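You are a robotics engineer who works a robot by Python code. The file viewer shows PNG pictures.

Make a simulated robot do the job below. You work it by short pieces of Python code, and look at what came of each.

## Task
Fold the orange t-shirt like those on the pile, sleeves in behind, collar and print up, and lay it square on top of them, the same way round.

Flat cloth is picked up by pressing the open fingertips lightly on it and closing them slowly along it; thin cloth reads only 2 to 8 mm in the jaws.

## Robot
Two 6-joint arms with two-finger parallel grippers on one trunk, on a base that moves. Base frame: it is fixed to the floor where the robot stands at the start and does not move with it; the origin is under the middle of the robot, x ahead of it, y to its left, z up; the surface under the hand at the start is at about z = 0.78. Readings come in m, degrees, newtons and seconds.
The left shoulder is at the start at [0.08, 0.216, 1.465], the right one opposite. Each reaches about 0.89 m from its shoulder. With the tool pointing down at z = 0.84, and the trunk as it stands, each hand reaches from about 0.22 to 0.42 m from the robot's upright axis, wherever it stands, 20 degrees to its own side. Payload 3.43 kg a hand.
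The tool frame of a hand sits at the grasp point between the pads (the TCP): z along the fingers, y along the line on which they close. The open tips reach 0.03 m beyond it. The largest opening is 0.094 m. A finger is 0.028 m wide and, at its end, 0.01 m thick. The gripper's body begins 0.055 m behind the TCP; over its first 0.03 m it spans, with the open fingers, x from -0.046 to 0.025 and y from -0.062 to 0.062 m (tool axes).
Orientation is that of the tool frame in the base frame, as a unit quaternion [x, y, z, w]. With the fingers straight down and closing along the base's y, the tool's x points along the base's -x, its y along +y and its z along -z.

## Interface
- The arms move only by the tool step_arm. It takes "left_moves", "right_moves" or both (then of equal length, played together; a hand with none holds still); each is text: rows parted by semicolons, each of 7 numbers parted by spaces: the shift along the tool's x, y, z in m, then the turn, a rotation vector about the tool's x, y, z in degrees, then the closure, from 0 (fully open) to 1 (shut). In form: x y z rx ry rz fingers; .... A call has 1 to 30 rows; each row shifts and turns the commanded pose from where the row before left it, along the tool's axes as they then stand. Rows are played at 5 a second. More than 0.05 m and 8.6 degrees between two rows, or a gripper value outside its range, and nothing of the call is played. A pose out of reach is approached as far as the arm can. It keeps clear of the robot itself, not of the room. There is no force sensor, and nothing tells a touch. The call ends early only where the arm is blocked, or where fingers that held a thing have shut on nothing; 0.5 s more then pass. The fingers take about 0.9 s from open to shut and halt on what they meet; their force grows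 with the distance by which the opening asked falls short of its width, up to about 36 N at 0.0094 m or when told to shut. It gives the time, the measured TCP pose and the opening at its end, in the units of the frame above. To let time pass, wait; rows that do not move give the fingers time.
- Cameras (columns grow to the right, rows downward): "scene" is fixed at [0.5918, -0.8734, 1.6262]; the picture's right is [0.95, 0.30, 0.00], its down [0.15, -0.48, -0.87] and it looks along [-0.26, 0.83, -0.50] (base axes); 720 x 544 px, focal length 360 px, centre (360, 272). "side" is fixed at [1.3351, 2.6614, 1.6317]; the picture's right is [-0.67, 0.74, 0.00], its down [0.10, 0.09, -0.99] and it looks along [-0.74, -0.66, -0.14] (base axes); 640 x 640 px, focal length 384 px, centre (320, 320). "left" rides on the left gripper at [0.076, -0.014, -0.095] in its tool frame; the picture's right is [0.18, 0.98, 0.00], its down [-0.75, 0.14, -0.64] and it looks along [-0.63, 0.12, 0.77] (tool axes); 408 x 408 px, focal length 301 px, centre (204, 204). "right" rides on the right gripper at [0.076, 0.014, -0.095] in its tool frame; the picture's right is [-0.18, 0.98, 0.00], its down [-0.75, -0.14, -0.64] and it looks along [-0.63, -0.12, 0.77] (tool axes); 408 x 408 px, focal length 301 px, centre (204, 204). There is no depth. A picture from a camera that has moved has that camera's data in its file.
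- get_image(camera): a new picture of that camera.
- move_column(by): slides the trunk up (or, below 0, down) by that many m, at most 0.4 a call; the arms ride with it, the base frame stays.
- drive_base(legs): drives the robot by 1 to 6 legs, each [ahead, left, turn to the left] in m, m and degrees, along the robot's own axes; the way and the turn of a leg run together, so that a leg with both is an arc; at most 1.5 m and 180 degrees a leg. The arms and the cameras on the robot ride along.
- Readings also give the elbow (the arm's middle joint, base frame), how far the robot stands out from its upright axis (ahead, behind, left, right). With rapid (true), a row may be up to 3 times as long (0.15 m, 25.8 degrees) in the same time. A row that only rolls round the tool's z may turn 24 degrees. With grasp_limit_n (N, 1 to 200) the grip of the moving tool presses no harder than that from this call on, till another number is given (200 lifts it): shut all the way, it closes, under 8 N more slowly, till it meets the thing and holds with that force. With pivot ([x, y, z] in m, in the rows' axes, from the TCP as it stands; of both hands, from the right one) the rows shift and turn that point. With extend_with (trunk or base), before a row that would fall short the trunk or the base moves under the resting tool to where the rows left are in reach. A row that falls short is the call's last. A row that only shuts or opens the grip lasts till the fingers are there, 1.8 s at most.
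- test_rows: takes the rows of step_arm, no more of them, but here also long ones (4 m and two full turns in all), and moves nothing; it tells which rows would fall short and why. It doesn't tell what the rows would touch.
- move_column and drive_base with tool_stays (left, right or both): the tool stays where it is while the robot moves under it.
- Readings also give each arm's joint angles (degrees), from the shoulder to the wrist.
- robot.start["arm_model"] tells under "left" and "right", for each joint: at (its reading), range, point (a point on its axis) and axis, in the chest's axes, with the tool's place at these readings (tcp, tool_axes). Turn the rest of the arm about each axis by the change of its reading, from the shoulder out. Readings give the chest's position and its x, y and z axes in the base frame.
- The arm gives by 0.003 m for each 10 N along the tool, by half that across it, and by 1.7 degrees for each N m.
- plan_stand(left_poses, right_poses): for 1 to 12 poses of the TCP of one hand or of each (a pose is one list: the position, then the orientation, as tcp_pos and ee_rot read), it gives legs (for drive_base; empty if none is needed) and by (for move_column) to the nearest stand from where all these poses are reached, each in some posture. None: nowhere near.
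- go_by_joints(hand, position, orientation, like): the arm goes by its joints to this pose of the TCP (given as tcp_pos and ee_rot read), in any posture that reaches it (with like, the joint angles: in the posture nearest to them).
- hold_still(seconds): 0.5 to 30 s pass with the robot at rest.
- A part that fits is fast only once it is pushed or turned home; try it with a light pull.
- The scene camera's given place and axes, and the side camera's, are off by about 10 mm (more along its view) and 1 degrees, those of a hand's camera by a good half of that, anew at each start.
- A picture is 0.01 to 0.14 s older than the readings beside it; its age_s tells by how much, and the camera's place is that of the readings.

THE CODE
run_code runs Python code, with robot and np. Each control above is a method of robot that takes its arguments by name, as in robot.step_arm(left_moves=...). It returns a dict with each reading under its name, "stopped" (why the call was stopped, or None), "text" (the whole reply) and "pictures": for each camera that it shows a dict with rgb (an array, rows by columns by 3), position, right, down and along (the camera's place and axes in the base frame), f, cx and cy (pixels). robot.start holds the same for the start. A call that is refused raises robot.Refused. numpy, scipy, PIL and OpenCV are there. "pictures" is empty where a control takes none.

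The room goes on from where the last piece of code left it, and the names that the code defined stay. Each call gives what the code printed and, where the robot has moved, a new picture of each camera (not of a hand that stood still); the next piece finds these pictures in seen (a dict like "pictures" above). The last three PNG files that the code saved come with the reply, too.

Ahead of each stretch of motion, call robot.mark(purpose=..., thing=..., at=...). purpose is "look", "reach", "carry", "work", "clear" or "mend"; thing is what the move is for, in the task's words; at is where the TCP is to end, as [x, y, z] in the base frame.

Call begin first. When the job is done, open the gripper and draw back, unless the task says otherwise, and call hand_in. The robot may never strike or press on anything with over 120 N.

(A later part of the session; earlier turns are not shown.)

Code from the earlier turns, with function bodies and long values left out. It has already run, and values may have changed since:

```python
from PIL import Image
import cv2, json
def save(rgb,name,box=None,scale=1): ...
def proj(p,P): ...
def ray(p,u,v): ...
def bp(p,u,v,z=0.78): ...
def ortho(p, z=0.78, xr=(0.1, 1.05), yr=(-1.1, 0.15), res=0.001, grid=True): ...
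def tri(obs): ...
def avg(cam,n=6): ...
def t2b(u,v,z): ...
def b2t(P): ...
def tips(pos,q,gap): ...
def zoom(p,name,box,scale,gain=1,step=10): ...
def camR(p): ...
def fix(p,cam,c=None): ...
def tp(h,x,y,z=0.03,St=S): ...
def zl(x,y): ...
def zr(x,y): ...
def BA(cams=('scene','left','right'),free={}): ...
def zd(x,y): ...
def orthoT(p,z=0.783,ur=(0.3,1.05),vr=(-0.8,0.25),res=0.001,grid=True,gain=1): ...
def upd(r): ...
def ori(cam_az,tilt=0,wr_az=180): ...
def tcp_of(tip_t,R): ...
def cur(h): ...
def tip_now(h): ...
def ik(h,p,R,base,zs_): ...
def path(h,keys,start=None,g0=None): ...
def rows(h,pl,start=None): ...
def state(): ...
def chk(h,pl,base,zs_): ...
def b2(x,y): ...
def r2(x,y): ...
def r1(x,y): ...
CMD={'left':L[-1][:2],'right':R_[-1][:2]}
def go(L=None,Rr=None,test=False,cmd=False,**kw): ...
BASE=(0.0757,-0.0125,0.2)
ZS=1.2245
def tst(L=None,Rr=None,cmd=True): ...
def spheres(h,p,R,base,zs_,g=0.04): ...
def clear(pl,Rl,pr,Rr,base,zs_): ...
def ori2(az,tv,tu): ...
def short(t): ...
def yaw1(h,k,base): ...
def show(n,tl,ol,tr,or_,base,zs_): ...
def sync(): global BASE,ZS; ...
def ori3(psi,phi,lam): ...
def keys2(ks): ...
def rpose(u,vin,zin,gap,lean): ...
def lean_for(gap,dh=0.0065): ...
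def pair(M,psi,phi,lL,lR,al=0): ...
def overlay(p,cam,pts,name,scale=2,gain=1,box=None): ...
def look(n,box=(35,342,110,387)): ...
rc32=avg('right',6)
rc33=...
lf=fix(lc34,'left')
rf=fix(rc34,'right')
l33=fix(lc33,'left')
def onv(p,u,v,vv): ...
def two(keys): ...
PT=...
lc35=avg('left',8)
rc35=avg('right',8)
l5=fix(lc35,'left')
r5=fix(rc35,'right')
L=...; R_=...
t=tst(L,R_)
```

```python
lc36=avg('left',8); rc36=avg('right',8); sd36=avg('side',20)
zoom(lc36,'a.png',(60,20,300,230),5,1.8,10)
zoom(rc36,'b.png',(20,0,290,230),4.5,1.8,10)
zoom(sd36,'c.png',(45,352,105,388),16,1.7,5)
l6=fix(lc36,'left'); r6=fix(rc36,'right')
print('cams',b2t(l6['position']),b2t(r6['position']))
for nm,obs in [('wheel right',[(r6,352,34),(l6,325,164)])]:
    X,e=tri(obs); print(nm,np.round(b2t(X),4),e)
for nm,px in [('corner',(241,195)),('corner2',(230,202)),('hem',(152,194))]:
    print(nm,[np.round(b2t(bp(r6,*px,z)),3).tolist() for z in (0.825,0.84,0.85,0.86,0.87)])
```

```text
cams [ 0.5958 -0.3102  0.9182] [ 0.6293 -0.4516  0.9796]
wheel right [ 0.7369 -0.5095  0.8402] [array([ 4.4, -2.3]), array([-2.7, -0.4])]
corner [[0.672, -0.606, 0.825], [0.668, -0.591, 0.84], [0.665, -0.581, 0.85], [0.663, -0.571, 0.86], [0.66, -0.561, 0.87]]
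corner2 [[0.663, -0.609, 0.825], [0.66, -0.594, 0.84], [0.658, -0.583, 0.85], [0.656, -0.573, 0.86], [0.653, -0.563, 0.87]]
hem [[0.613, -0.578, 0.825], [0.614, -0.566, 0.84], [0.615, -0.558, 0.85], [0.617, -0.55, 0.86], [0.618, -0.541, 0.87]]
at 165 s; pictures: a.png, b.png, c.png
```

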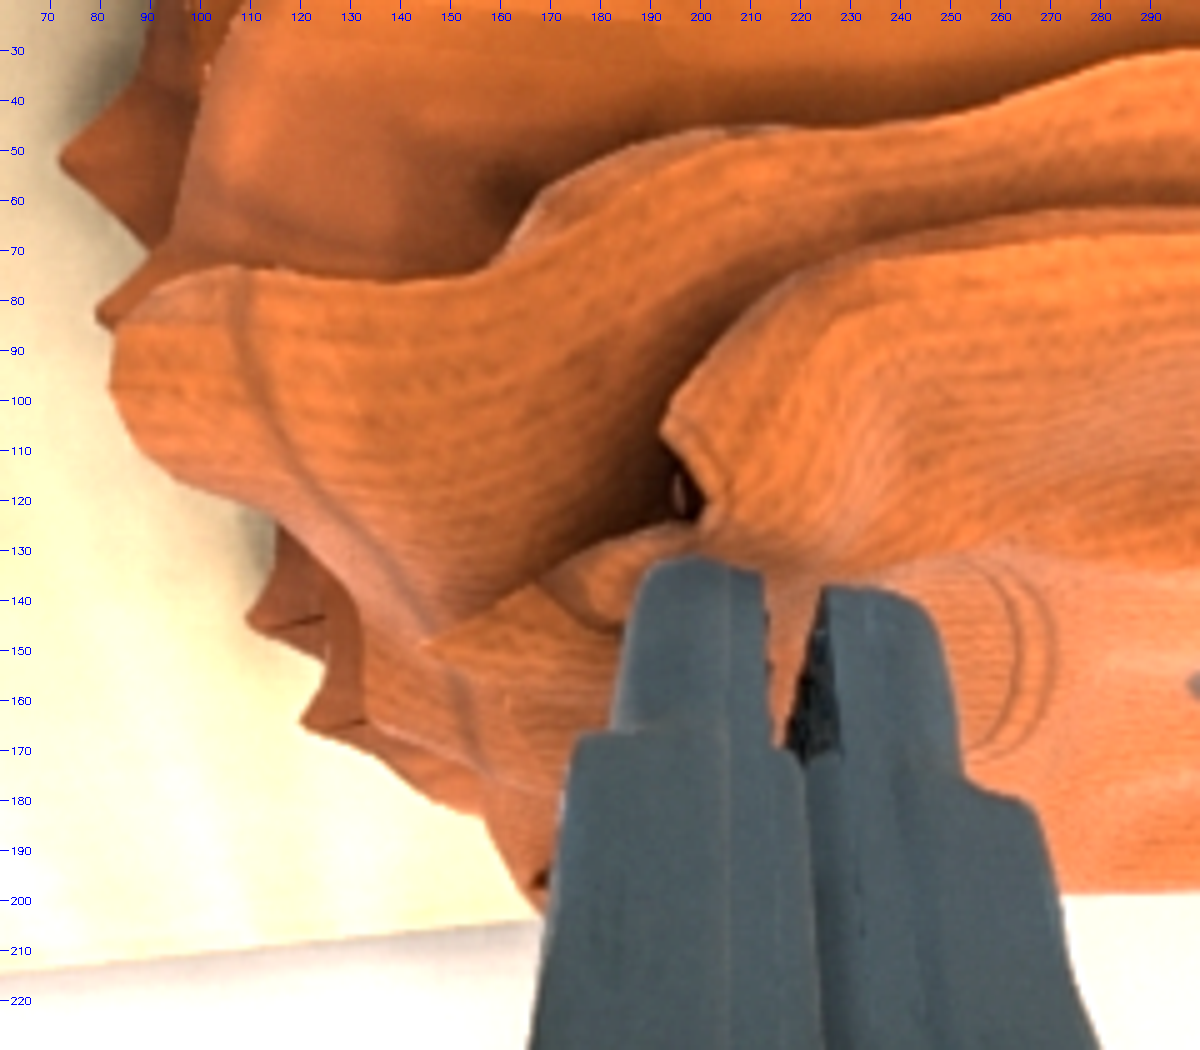

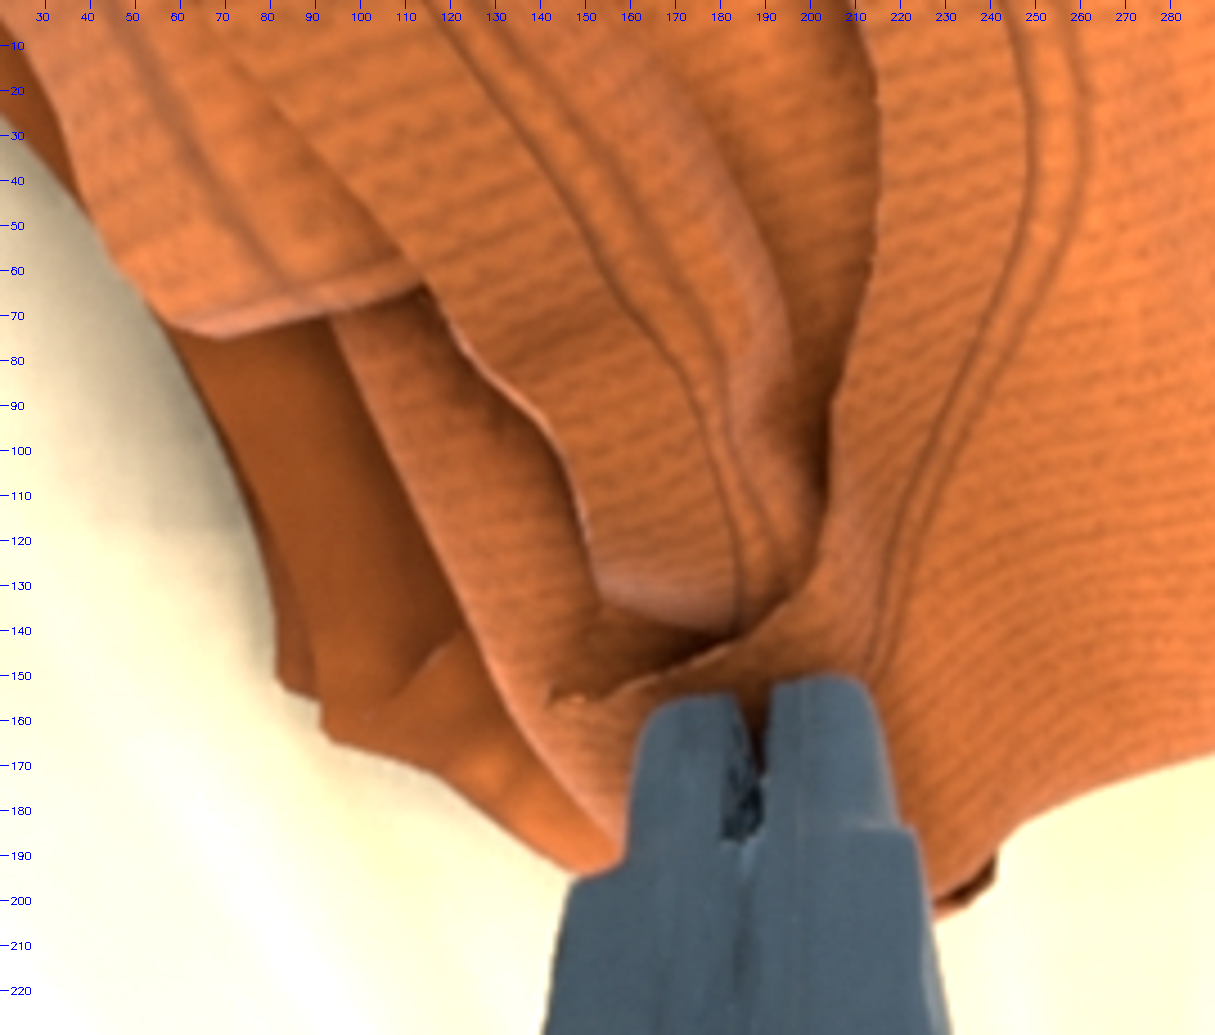

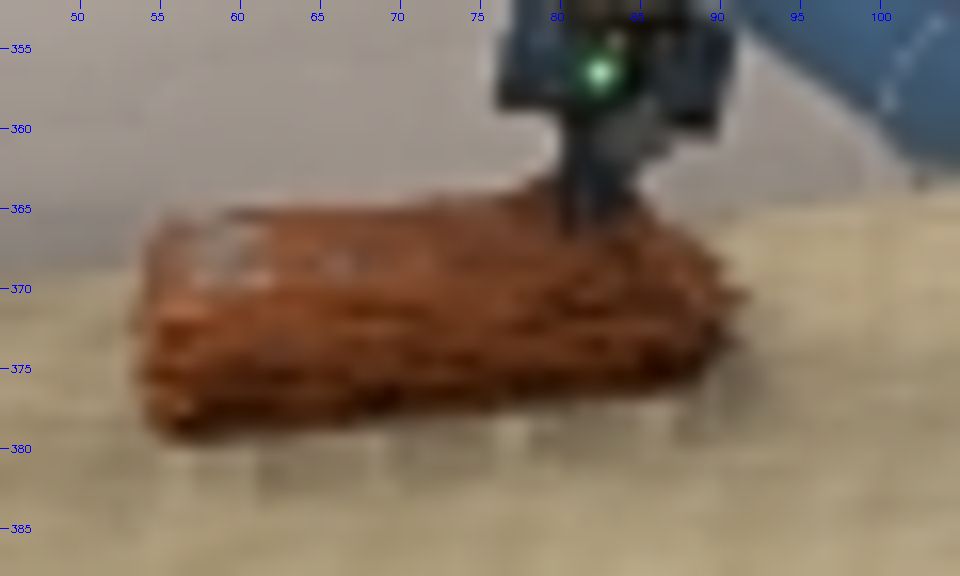

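```python
L=path('left',[(4,(0.632,-0.418,0.905),ori3(-90,17,27),0.7),(8,(0.645,-0.345,0.975),ori3(-90,22,10),0.0)],start=CMD['left'])
R_=path('right',[(3,(0.648,-0.548,0.884),ori3(-90,16,5),0.97),(5,(0.695,-0.562,0.884),ori3(-90,20,5),0.97),(4,(0.703,-0.568,0.860),ori3(-90,20,5),0.97)],start=CMD['right'])
t=tst(L,R_); print(t[:300]); chk('right',R_,BASE,ZS); chk('left',L,BASE,ZS)
print([round(float(clear(a[0],a[1],b[0],b[1],BASE,ZS)[0]),3) for a,b in zip(L,R_)])
if 'short' not in t:
    robot.mark(purpose='reach',thing='curled corner of the orange t-shirt',at=[round(float(x),3) for x in R_[-1][0]])
    go(L,R_,cmd=True)
    look(37,(40,338,115,388))
```

```text
every row is in reach
right D 0.602 0.654 wp max 93 elbow zmin 0.995
left D 0.557 0.589 wp max 104 elbow zmin 0.971
[0.015, 0.017, 0.018, 0.022, 0.031, 0.043, 0.052, 0.059, 0.065, 0.073, 0.083, 0.096]
left 12 rows, max step 0.0142 m 2.2 deg
right 12 rows, max step 0.0122 m 0.8 deg
left tip [ 0.6448 -0.3444  0.9749] z [ 0.37 -0.18 -0.91] x [ 0.06  0.98 -0.17] gap 0.0939 [-30.1, 48.1, 0.0, 83.6, -11.9, -109.6, -44.1] elbow [ 0.403 -0.091  1.006]
right tip [ 0.7025 -0.5687  0.8597] z [ 0.34 -0.09 -0.94] x [ 0.03  1.   -0.08] gap 0.0027 [4.1, 56.7, 0.0, 45.0, 4.5, -81.8, 63.2] elbow [ 0.342 -0.398  1.053]
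base [ 0.0732 -0.018 ] -23.800000000000004 chest [0.0586, -0.0423, 1.2206] out [0.82, 0.39, 0.37, 0.36] stopped None t 168.2
at 168 s; pictures: scene, right, left, side, a.png, b.png
```

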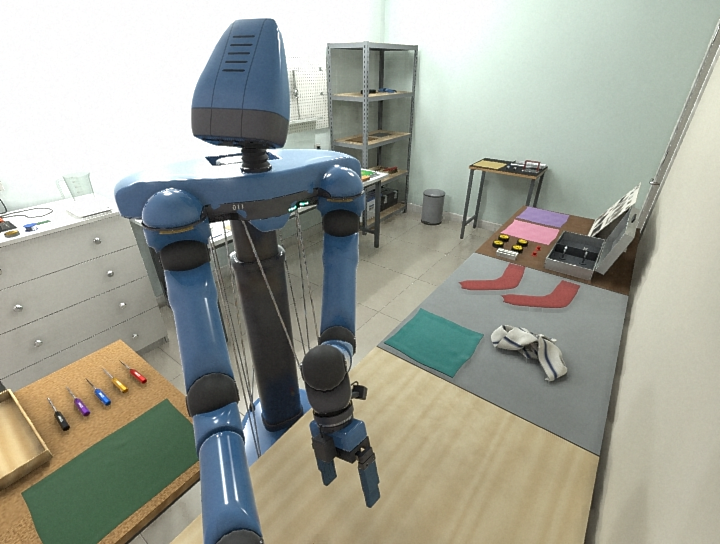

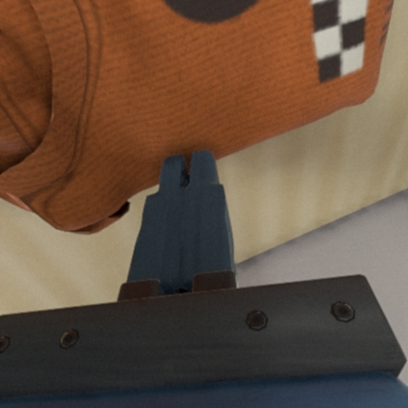

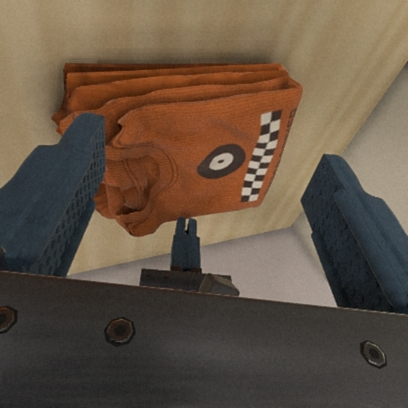

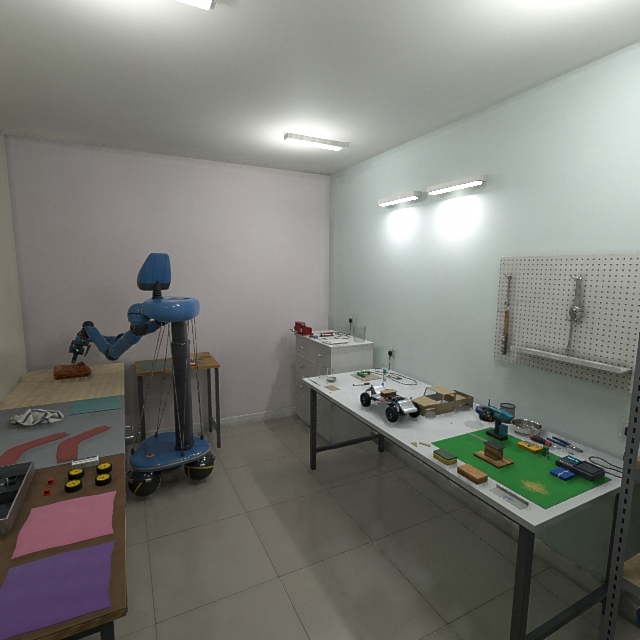

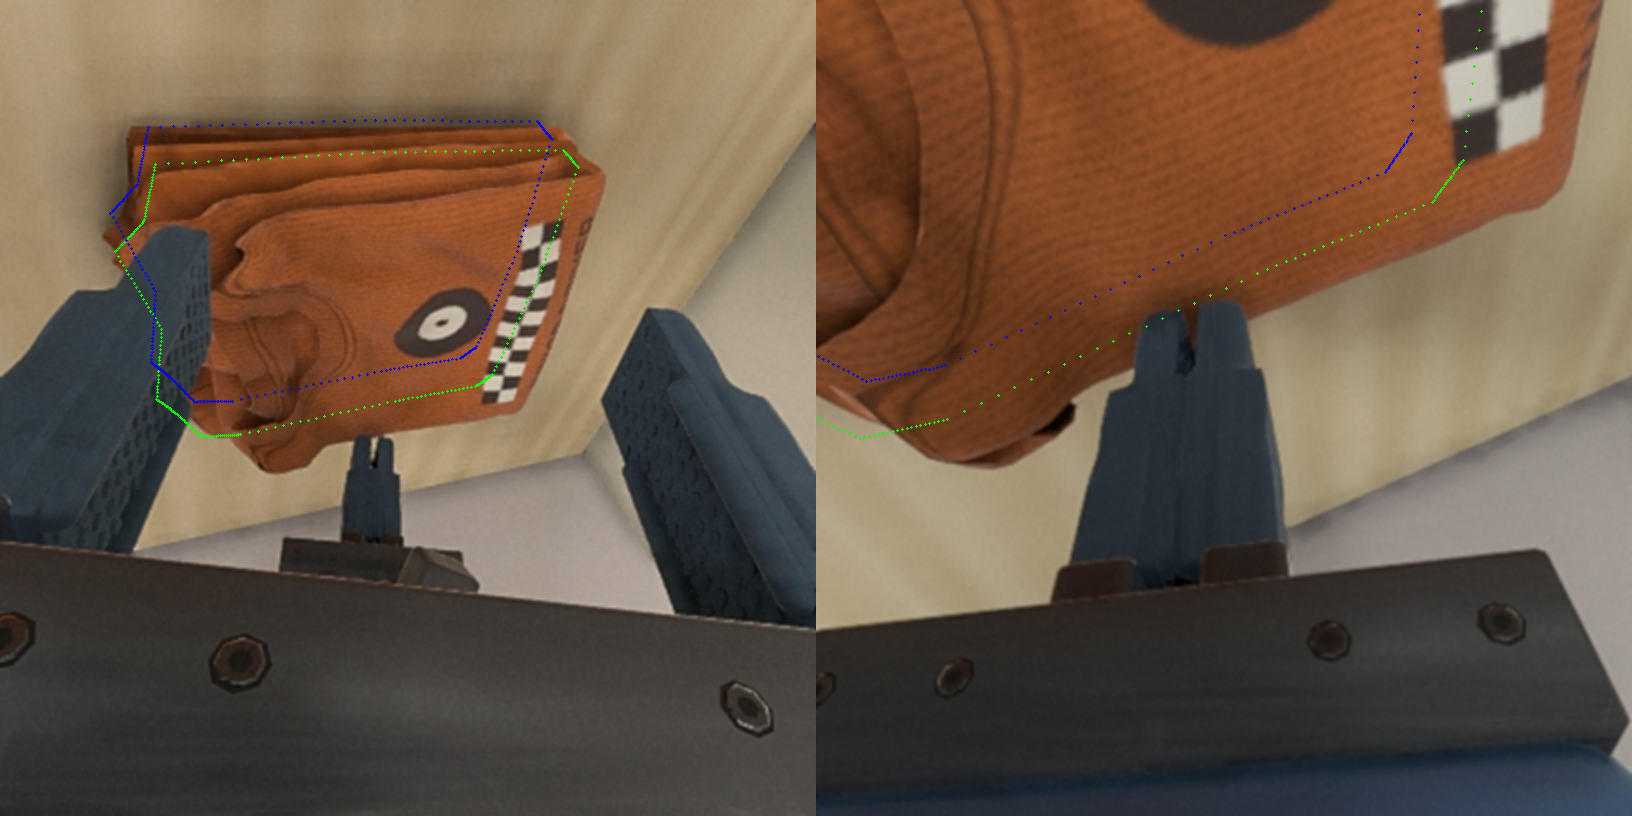

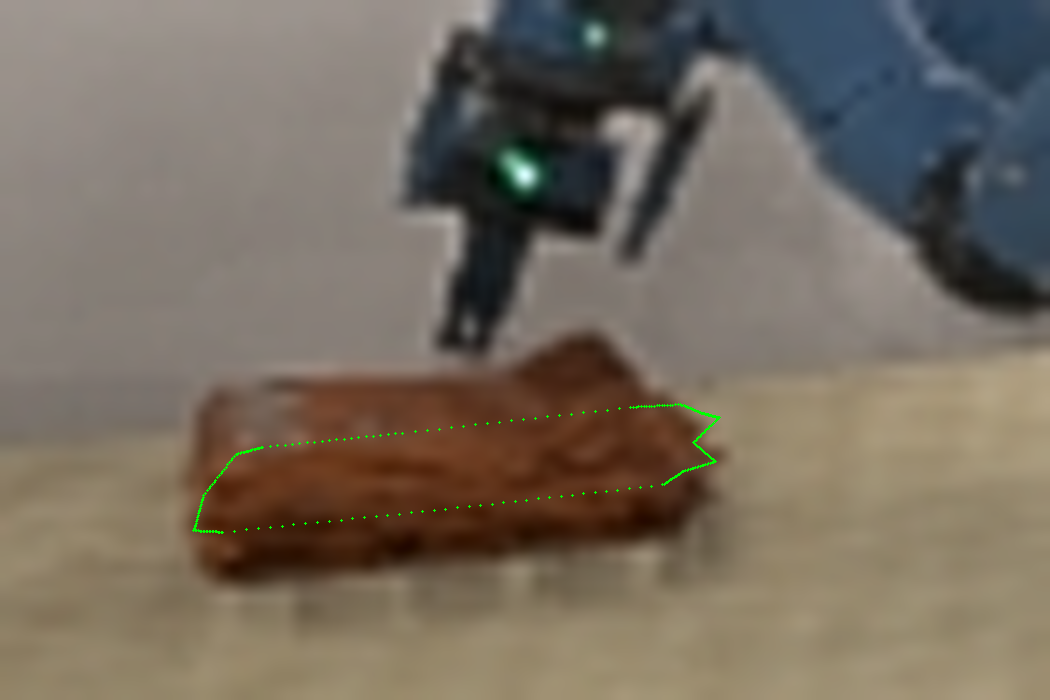

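```python
lc37=avg('left',10); rc37=avg('right',10); sd37=avg('side',20)
zoom(lc37,'a.png',(85,140,215,250),9,1.8,10)
zoom(rc37,'b.png',(0,130,180,250),7,1.9,10)
zoom(sd37,'c.png',(60,352,100,380),24,1.7,5)
l7=fix(lc37,'left'); r7=fix(rc37,'right'); s7=fix(sd37,'side')
for nm,obs in [('hem corner',[(r7,128,202),(r6,241,190)]),('top',[(r7,88,233),(l7,137,236)]),('band nr',[(r7,320,82),(l7,241,201)]),('band nl',[(l7,262,113),(l5,295,101)]),('band fl',[(l7,280,110),(l5,343,86)])]:
    X,e=tri(obs); print(nm,np.round(b2t(X),4),e,np.round(proj(s7,X)[0],1))
```

```text
hem corner [ 0.6669 -0.5795  0.8463] [array([0.1, 1.1]), array([-0. , -0.9])] [ 78.6 364. ]
top [ 0.6405 -0.5861  0.8506] [array([-0.5,  1.6]), array([ 0.3, -0.6])] [ 82.5 362.9]
band nr [ 0.7781 -0.5461  0.8536] [array([-1.4,  0.3]), array([0.5, 0.1])] [ 61.3 365.6]
band nl [ 0.7543 -0.4072  0.8548] [array([-1.2,  0.2]), array([ 2.9, -0.2])] [ 62.4 369.4]
band fl [ 0.7775 -0.4068  0.8521] [array([-0.2,  0.1]), array([ 0.5, -0.1])] [ 58.7 370.1]
at 168 s; pictures: a.png, b.png, c.png
```

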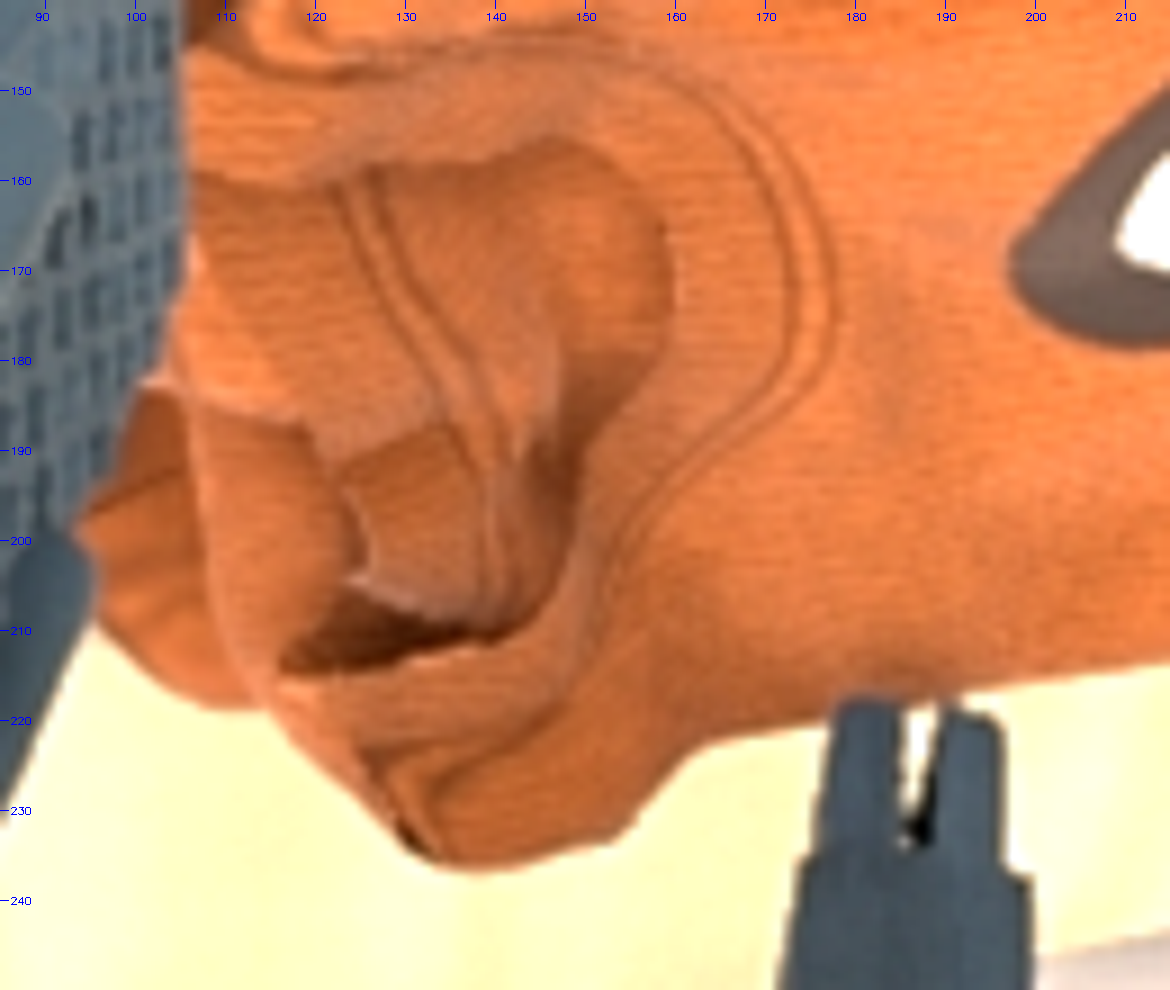

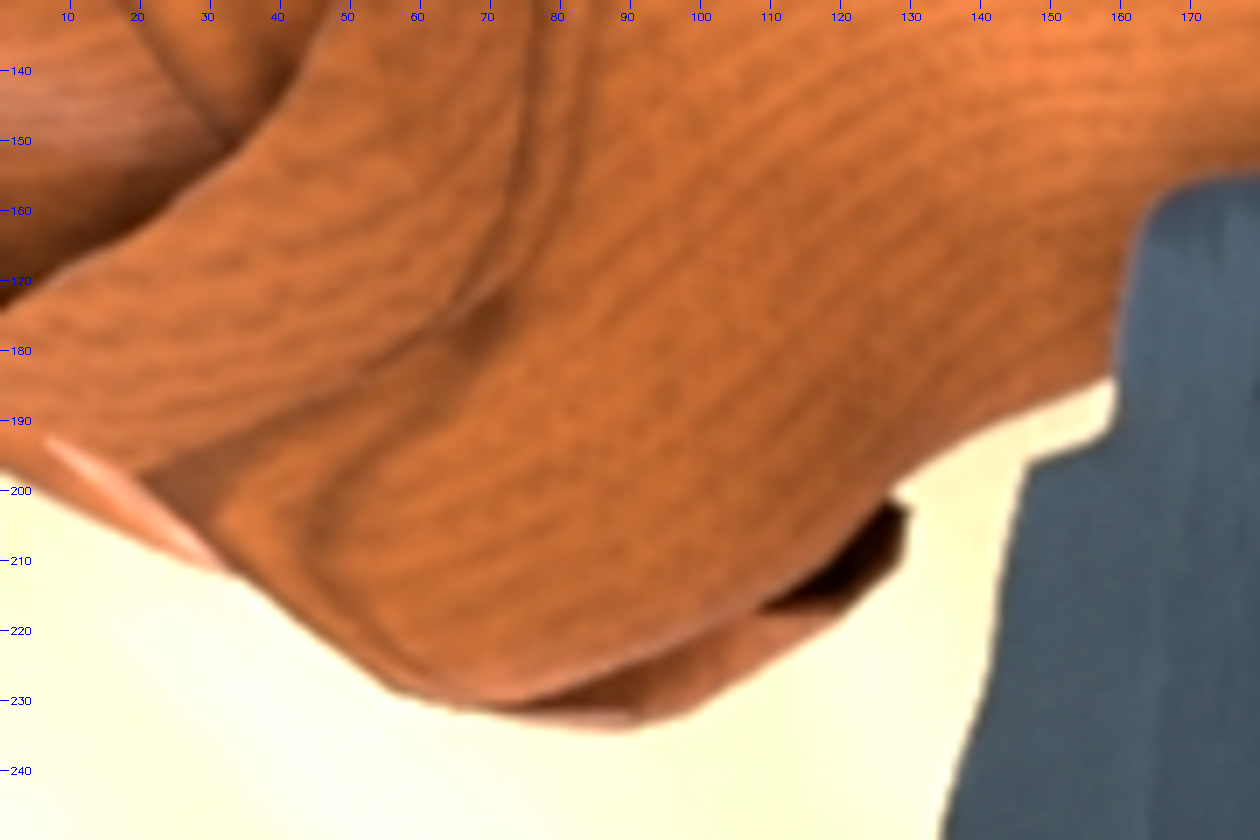

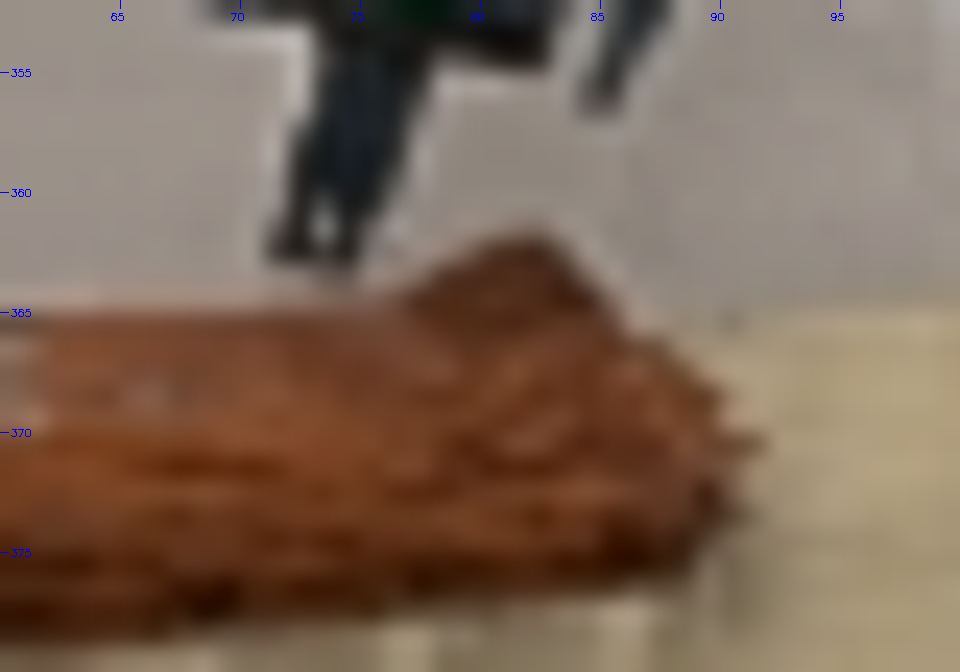

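```python
o=lambda ph: ori3(-90,ph,4)
R_=path('right',[(3,(0.698,-0.588,0.844),o(18),0.97),(3,(0.676,-0.588,0.842),o(15),0.97),(3,(0.652,-0.584,0.850),o(13),0.97),(3,(0.627,-0.576,0.850),o(13),0.97),(3,(0.600,-0.570,0.843),o(14),0.97),(3,(0.572,-0.567,0.839),o(15),0.97)],start=CMD['right'])
t=tst(None,R_); print(t[:300]); chk('right',R_,BASE,ZS)
print([round(float(clear(*CMD['left'],b[0],b[1],BASE,ZS)[0]),3) for b in R_])
if 'short' not in t:
    robot.mark(purpose='work',thing='curled corner of the orange t-shirt',at=[round(float(x),3) for x in R_[-1][0]])
    go(None,R_,cmd=True)
    look(38,(40,338,115,388))
```

```text
every row is in reach
right D 0.566 0.67 wp max 96 elbow zmin 0.951
[0.104, 0.11, 0.113, 0.114, 0.115, 0.117, 0.119, 0.118, 0.115, 0.111, 0.108, 0.106, 0.105, 0.104, 0.104, 0.105, 0.108, 0.111]
right 18 rows, max step 0.0121 m 1.0 deg
left tip [ 0.6445 -0.3449  0.9748] z [ 0.37 -0.18 -0.91] x [ 0.06  0.98 -0.17] gap 0.0939 [-30.1, 48.1, 0.0, 83.5, -11.9, -109.6, -44.0] elbow [ 0.403 -0.091  1.006]
right tip [ 0.5711 -0.568   0.8394] z [ 0.26 -0.07 -0.96] x [ 0.01  1.   -0.07] gap 0.0027 [9.9, 36.9, 0.0, 80.4, 4.9, -102.5, 58.3] elbow [ 0.262 -0.385  0.953]
base [ 0.0732 -0.018 ] -23.800000000000004 chest [0.0584, -0.0423, 1.2206] out [0.71, 0.39, 0.37, 0.36] stopped None t 172.2
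at 172 s; pictures: scene, right, side, a.png, b.png
```

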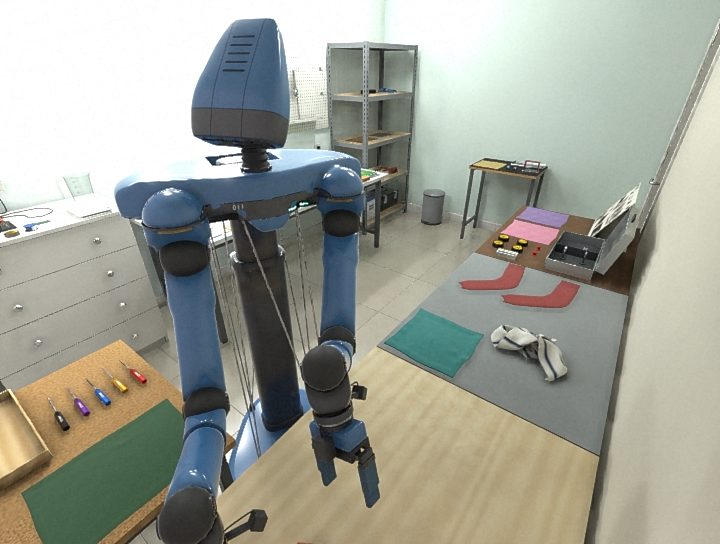

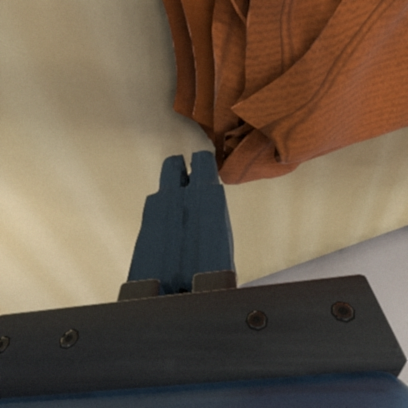

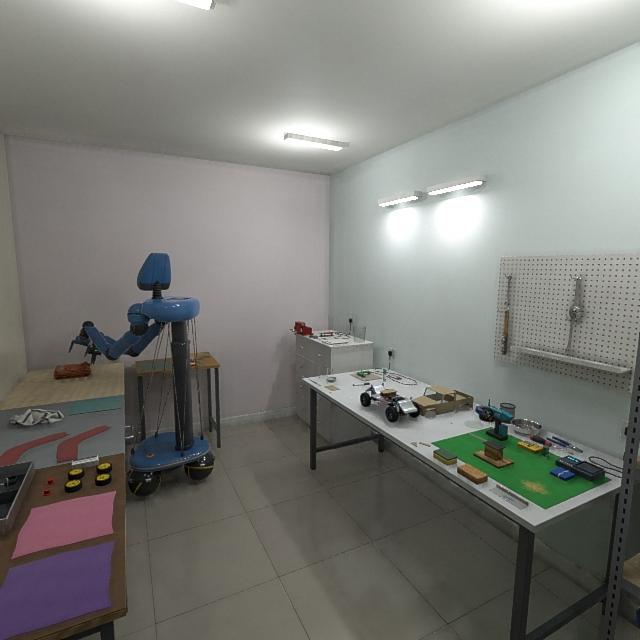

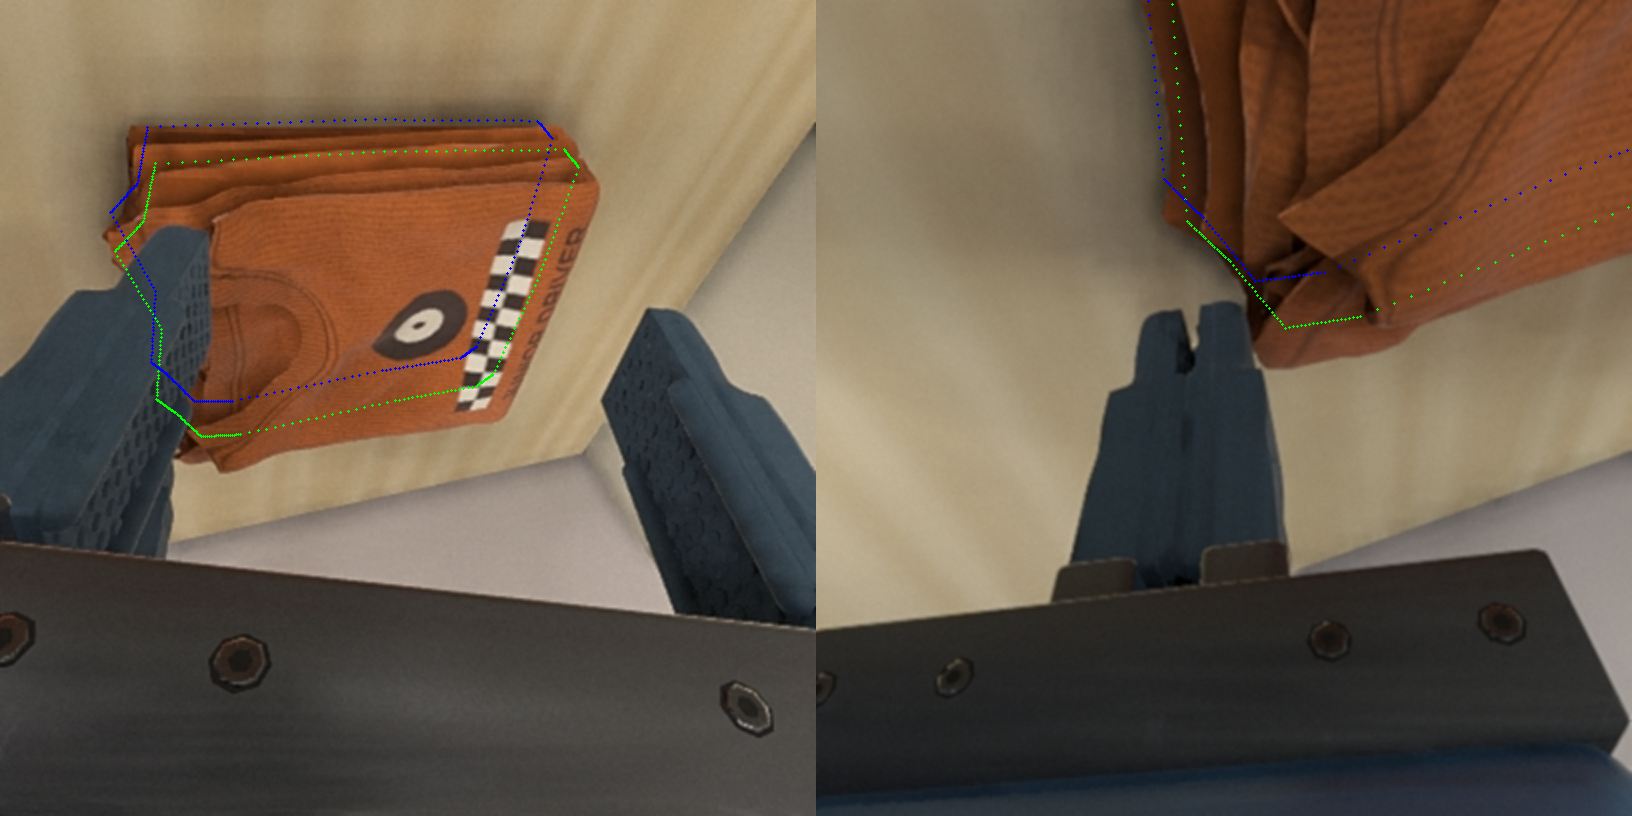

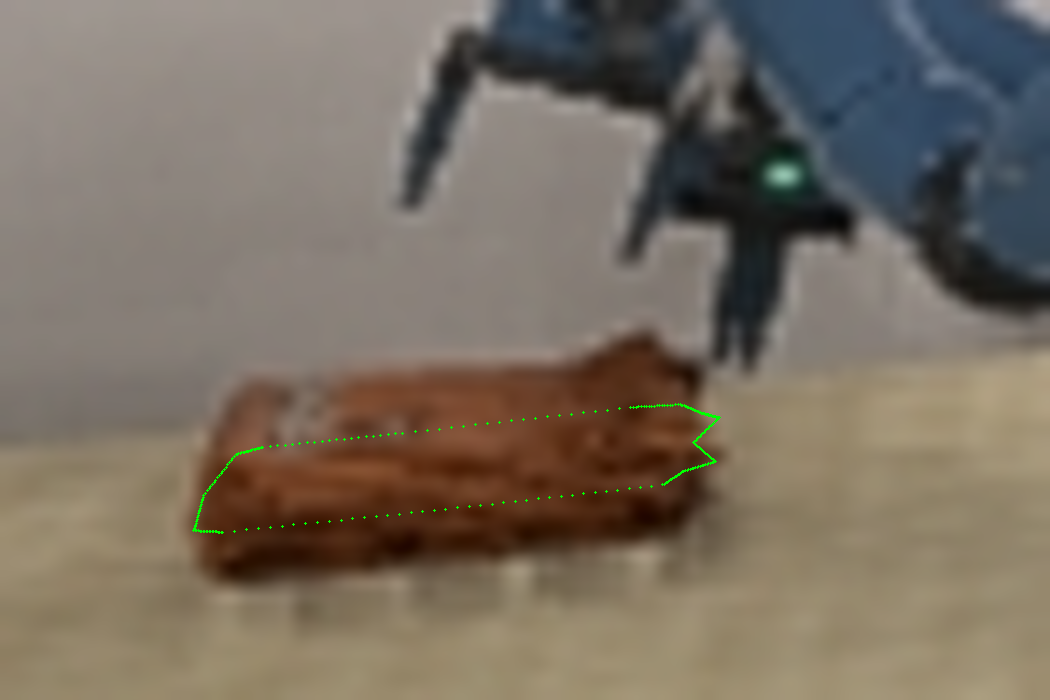

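```python
lc38=avg('left',10); rc38=avg('right',10); sd38=avg('side',20)
zoom(lc38,'a.png',(40,50,320,250),5,1.6,10)
zoom(rc38,'b.png',(150,0,408,210),5,1.9,10)
zoom(sd38,'c.png',(48,352,100,384),20,1.7,5)
l8=fix(lc38,'left'); r8_=fix(rc38,'right'); s8=fix(sd38,'side')
print(b2t(l8['position']),b2t(r8_['position']))
```

```text
[ 0.5882 -0.2554  1.0617] [ 0.5614 -0.4743  0.9591]
at 172 s; pictures: a.png, b.png, c.png
```

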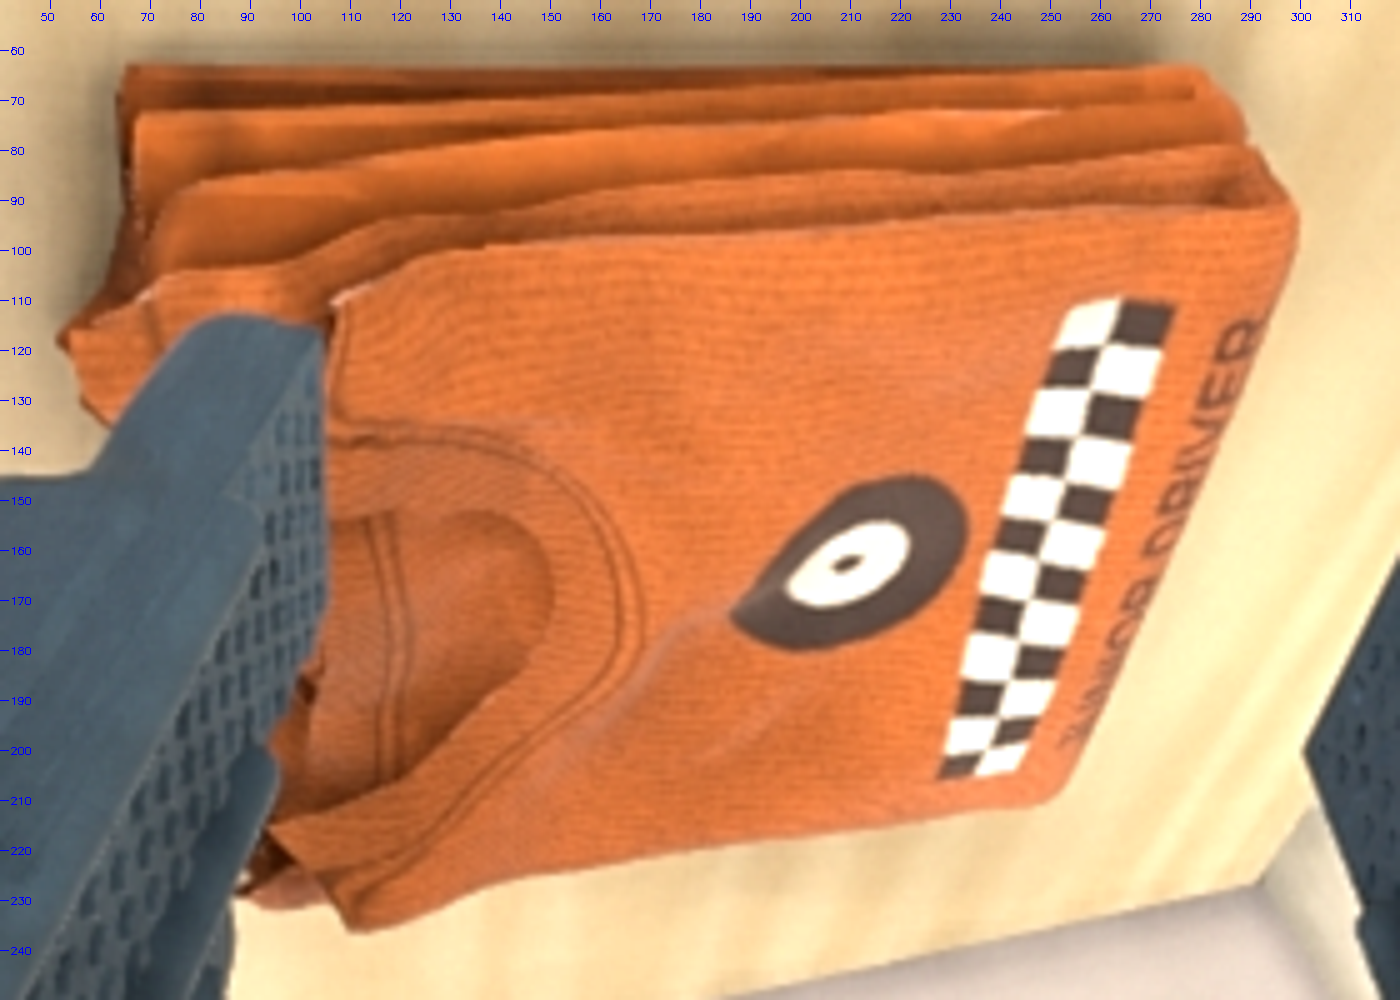

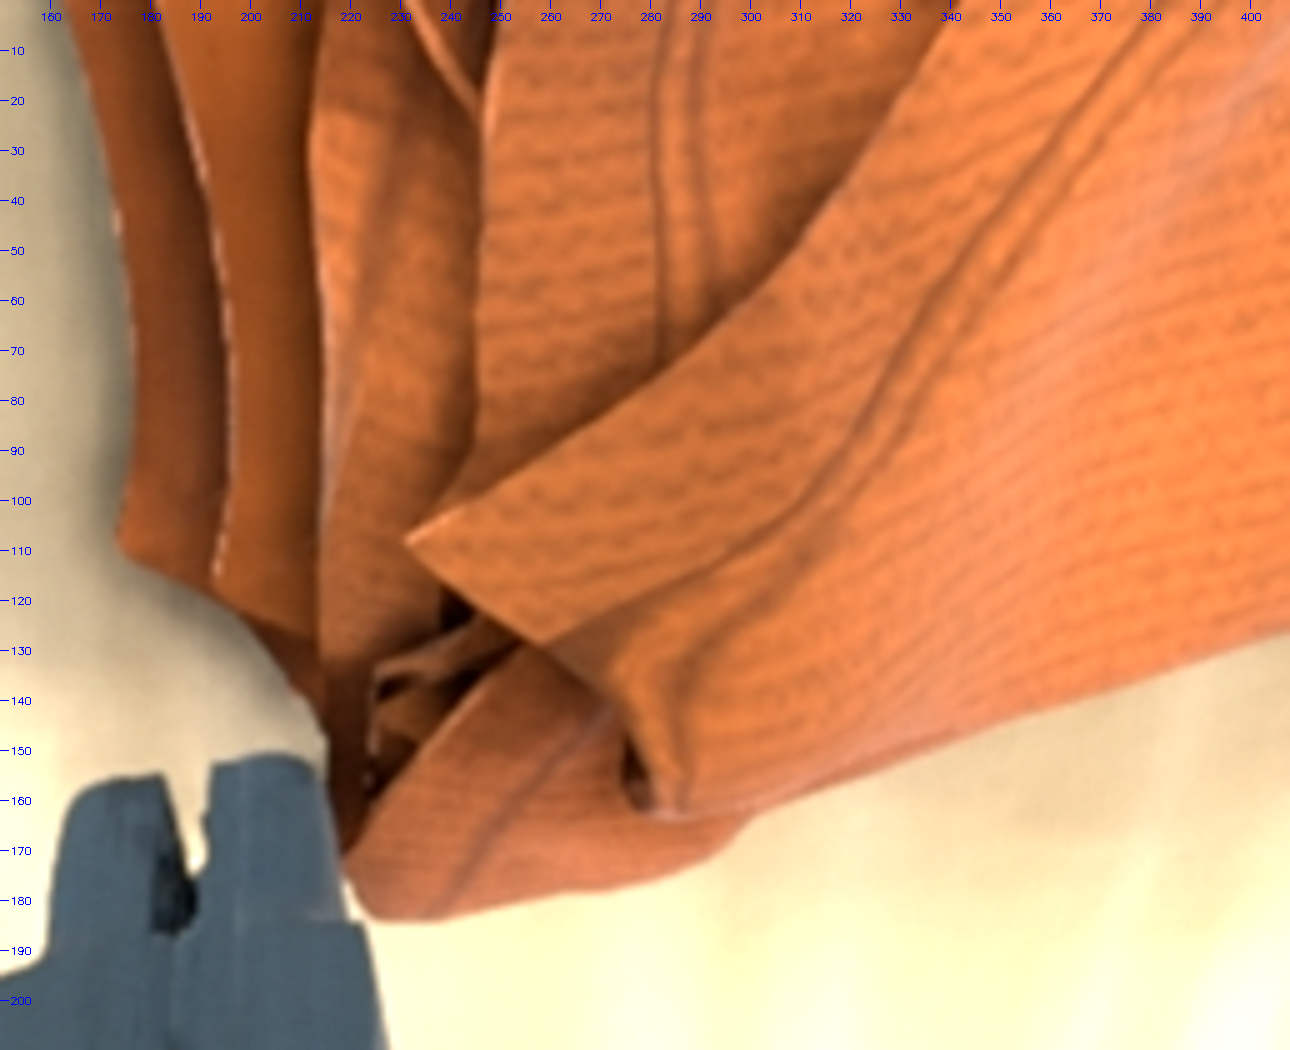

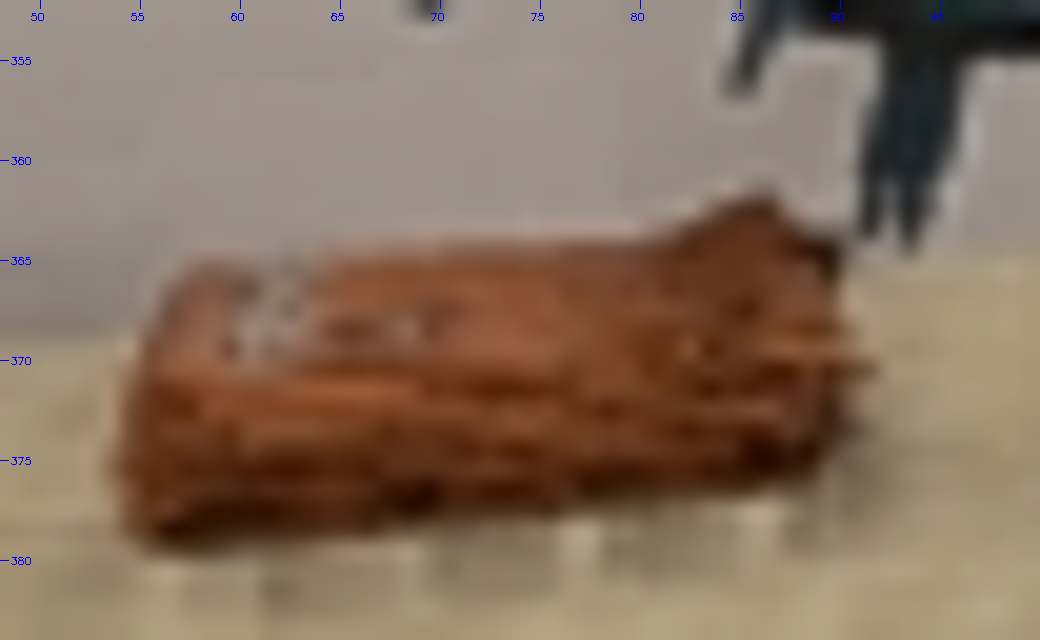

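```python
for nm,obs in [('collar right tip',[(l8,94,215),(r8_,231,108)]),('seam',[(l8,102,224),(r8_,258,128)]),('shoulder peak',[(l8,111,236),(r8_,283,163)]),('hem corner',[(l8,88,228.5),(r8_,219,172)])]:
    X,e=tri(obs); print(nm,np.round(b2t(X),4),e,np.round(proj(s8,X)[0],1))
for nm,px,z in [('band nl',(253.5,112),0.852),('band fl',(275,111),0.851),('band nr',(227.5,206),0.851),('band fr',(243.5,204.5),0.851),('wheel',(209.5,162.5),0.842),('far left',(299.5,94),0.842),('far right',(251,209),0.845),('left shoulder',(106,110),0.838),('hem left',(56,119),0.826),('right edge mid',(180,218),0.847),('left edge mid',(190,96),0.84),('neck front',(150.5,168),0.84),('pile near-left bottom',(65,63),0.783),('pile far-left bottom',(280,63.5),0.785)]:
    print(nm,np.round(b2t(bp(l8,*px,z)),3))
im=orthoT(l8,0.845,(0.53,0.87),(-0.65,-0.33),0.0004,gain=1.3)
P=np.array([[( -0.33-v)/0.0004,(0.87-u)/0.0004] for u,v,z in PT]).astype(np.int32); cv2.polylines(im,[P],False,(0,255,0),1)
Image.fromarray(im).save('a.png')
```

```text
collar right tip [ 0.5928 -0.5322  0.8489] [array([0.1, 0. ]), array([-0.3, -0. ])] [ 88.9 364. ]
seam [ 0.5998 -0.5388  0.8582] [array([0.4, 0.2]), array([-1.3, -0.4])] [ 87.9 362.8]
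shoulder peak [ 0.6072 -0.5543  0.8654] [array([0.2, 0.2]), array([-0.6, -0.3])] [ 86.9 361.6]
hem corner [ 0.5846 -0.5688  0.8396] [array([0.4, 0.1]), array([-1. , -0.2])] [ 90.5 364. ]
band nl [ 0.748 -0.408  0.852]
band fl [ 0.773 -0.409  0.851]
band nr [ 0.761 -0.556  0.851]
band fr [ 0.786 -0.559  0.851]
wheel [ 0.721 -0.479  0.842]
far left [ 0.802 -0.396  0.842]
far right [ 0.809 -0.582  0.845]
left shoulder [ 0.614 -0.409  0.838]
hem left [ 0.575 -0.424  0.826]
right edge mid [ 0.697 -0.57   0.847]
left edge mid [ 0.685 -0.397  0.84 ]
neck front [ 0.655 -0.479  0.84 ]
pile near-left bottom [ 0.589 -0.398  0.783]
pile far-left bottom [ 0.81  -0.394  0.785]
at 172 s; pictures: a.png
```

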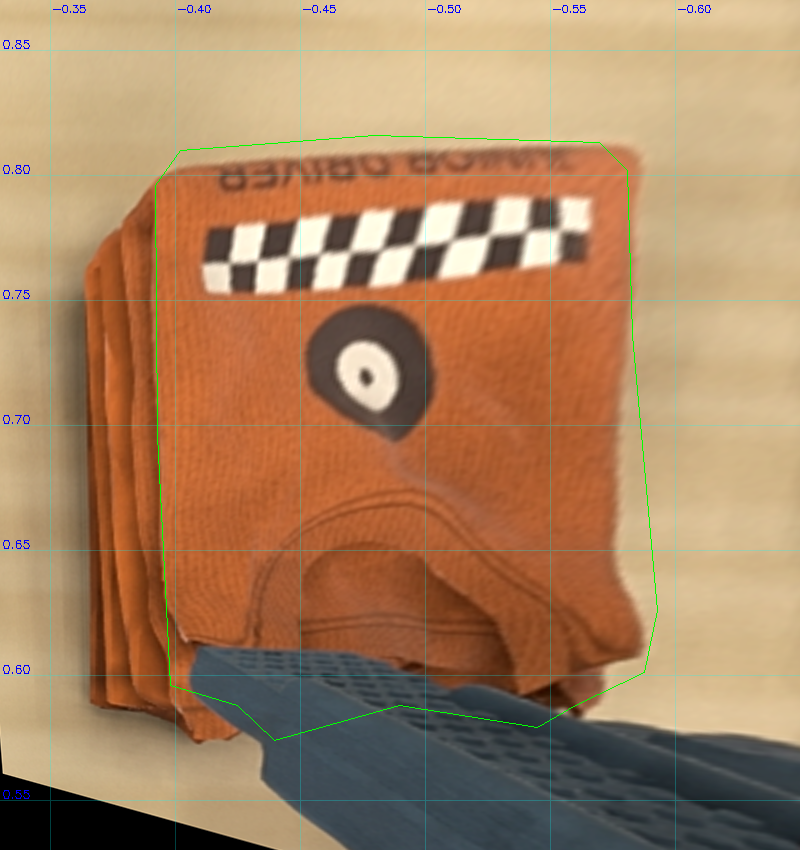

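```python
R_=path('right',[(3,(0.569,-0.561,0.872),o(15),0.97),(3,(0.600,-0.542,0.886),o(14),0.97),(3,(0.612,-0.539,0.863),o(12),0.97),(3,(0.611,-0.554,0.849),o(12),0.97),(4,(0.609,-0.571,0.844),o(12),0.97),(3,(0.606,-0.578,0.868),o(13),0.97),(3,(0.592,-0.572,0.905),o(17),0.75)],start=CMD['right'])
t=tst(None,R_); print(t[:300]); chk('right',R_,BASE,ZS)
print(min(round(float(clear(*CMD['left'],b[0],b[1],BASE,ZS)[0]),3) for b in R_))
if 'short' not in t:
    robot.mark(purpose='work',thing='right shoulder of the orange t-shirt',at=[round(float(x),3) for x in R_[-1][0]])
    go(None,R_,cmd=True)
    lc39=avg('left',8); rc39=avg('right',8); sd39=avg('side',20)
    zoom(lc39,'a.png',(40,50,320,250),5,1.6,10)
    zoom(rc39,'b.png',(100,0,408,210),4,1.9,10)
    zoom(sd39,'c.png',(48,352,100,384),20,1.7,5)
```

```text
every row is in reach
right D 0.552 0.606 wp max 102 elbow zmin 0.953
0.063
right 22 rows, max step 0.0169 m 1.3 deg
left tip [ 0.6448 -0.345   0.9747] z [ 0.37 -0.18 -0.91] x [ 0.06  0.98 -0.17] gap 0.0939 [-30.1, 48.1, 0.0, 83.5, -11.9, -109.6, -44.0] elbow [ 0.403 -0.091  1.006]
right tip [ 0.5916 -0.5728  0.9045] z [ 0.29 -0.07 -0.95] x [ 0.02  1.   -0.07] gap 0.0237 [9.6, 43.2, 0.0, 80.8, 6.1, -107.4, 59.7] elbow [ 0.285 -0.4    0.982]
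base [ 0.0732 -0.018 ] -23.800000000000004 chest [0.0586, -0.0425, 1.2206] out [0.73, 0.39, 0.37, 0.36] stopped None t 177.2
at 177 s; pictures: scene, right, side, a.png, b.png, c.png
```

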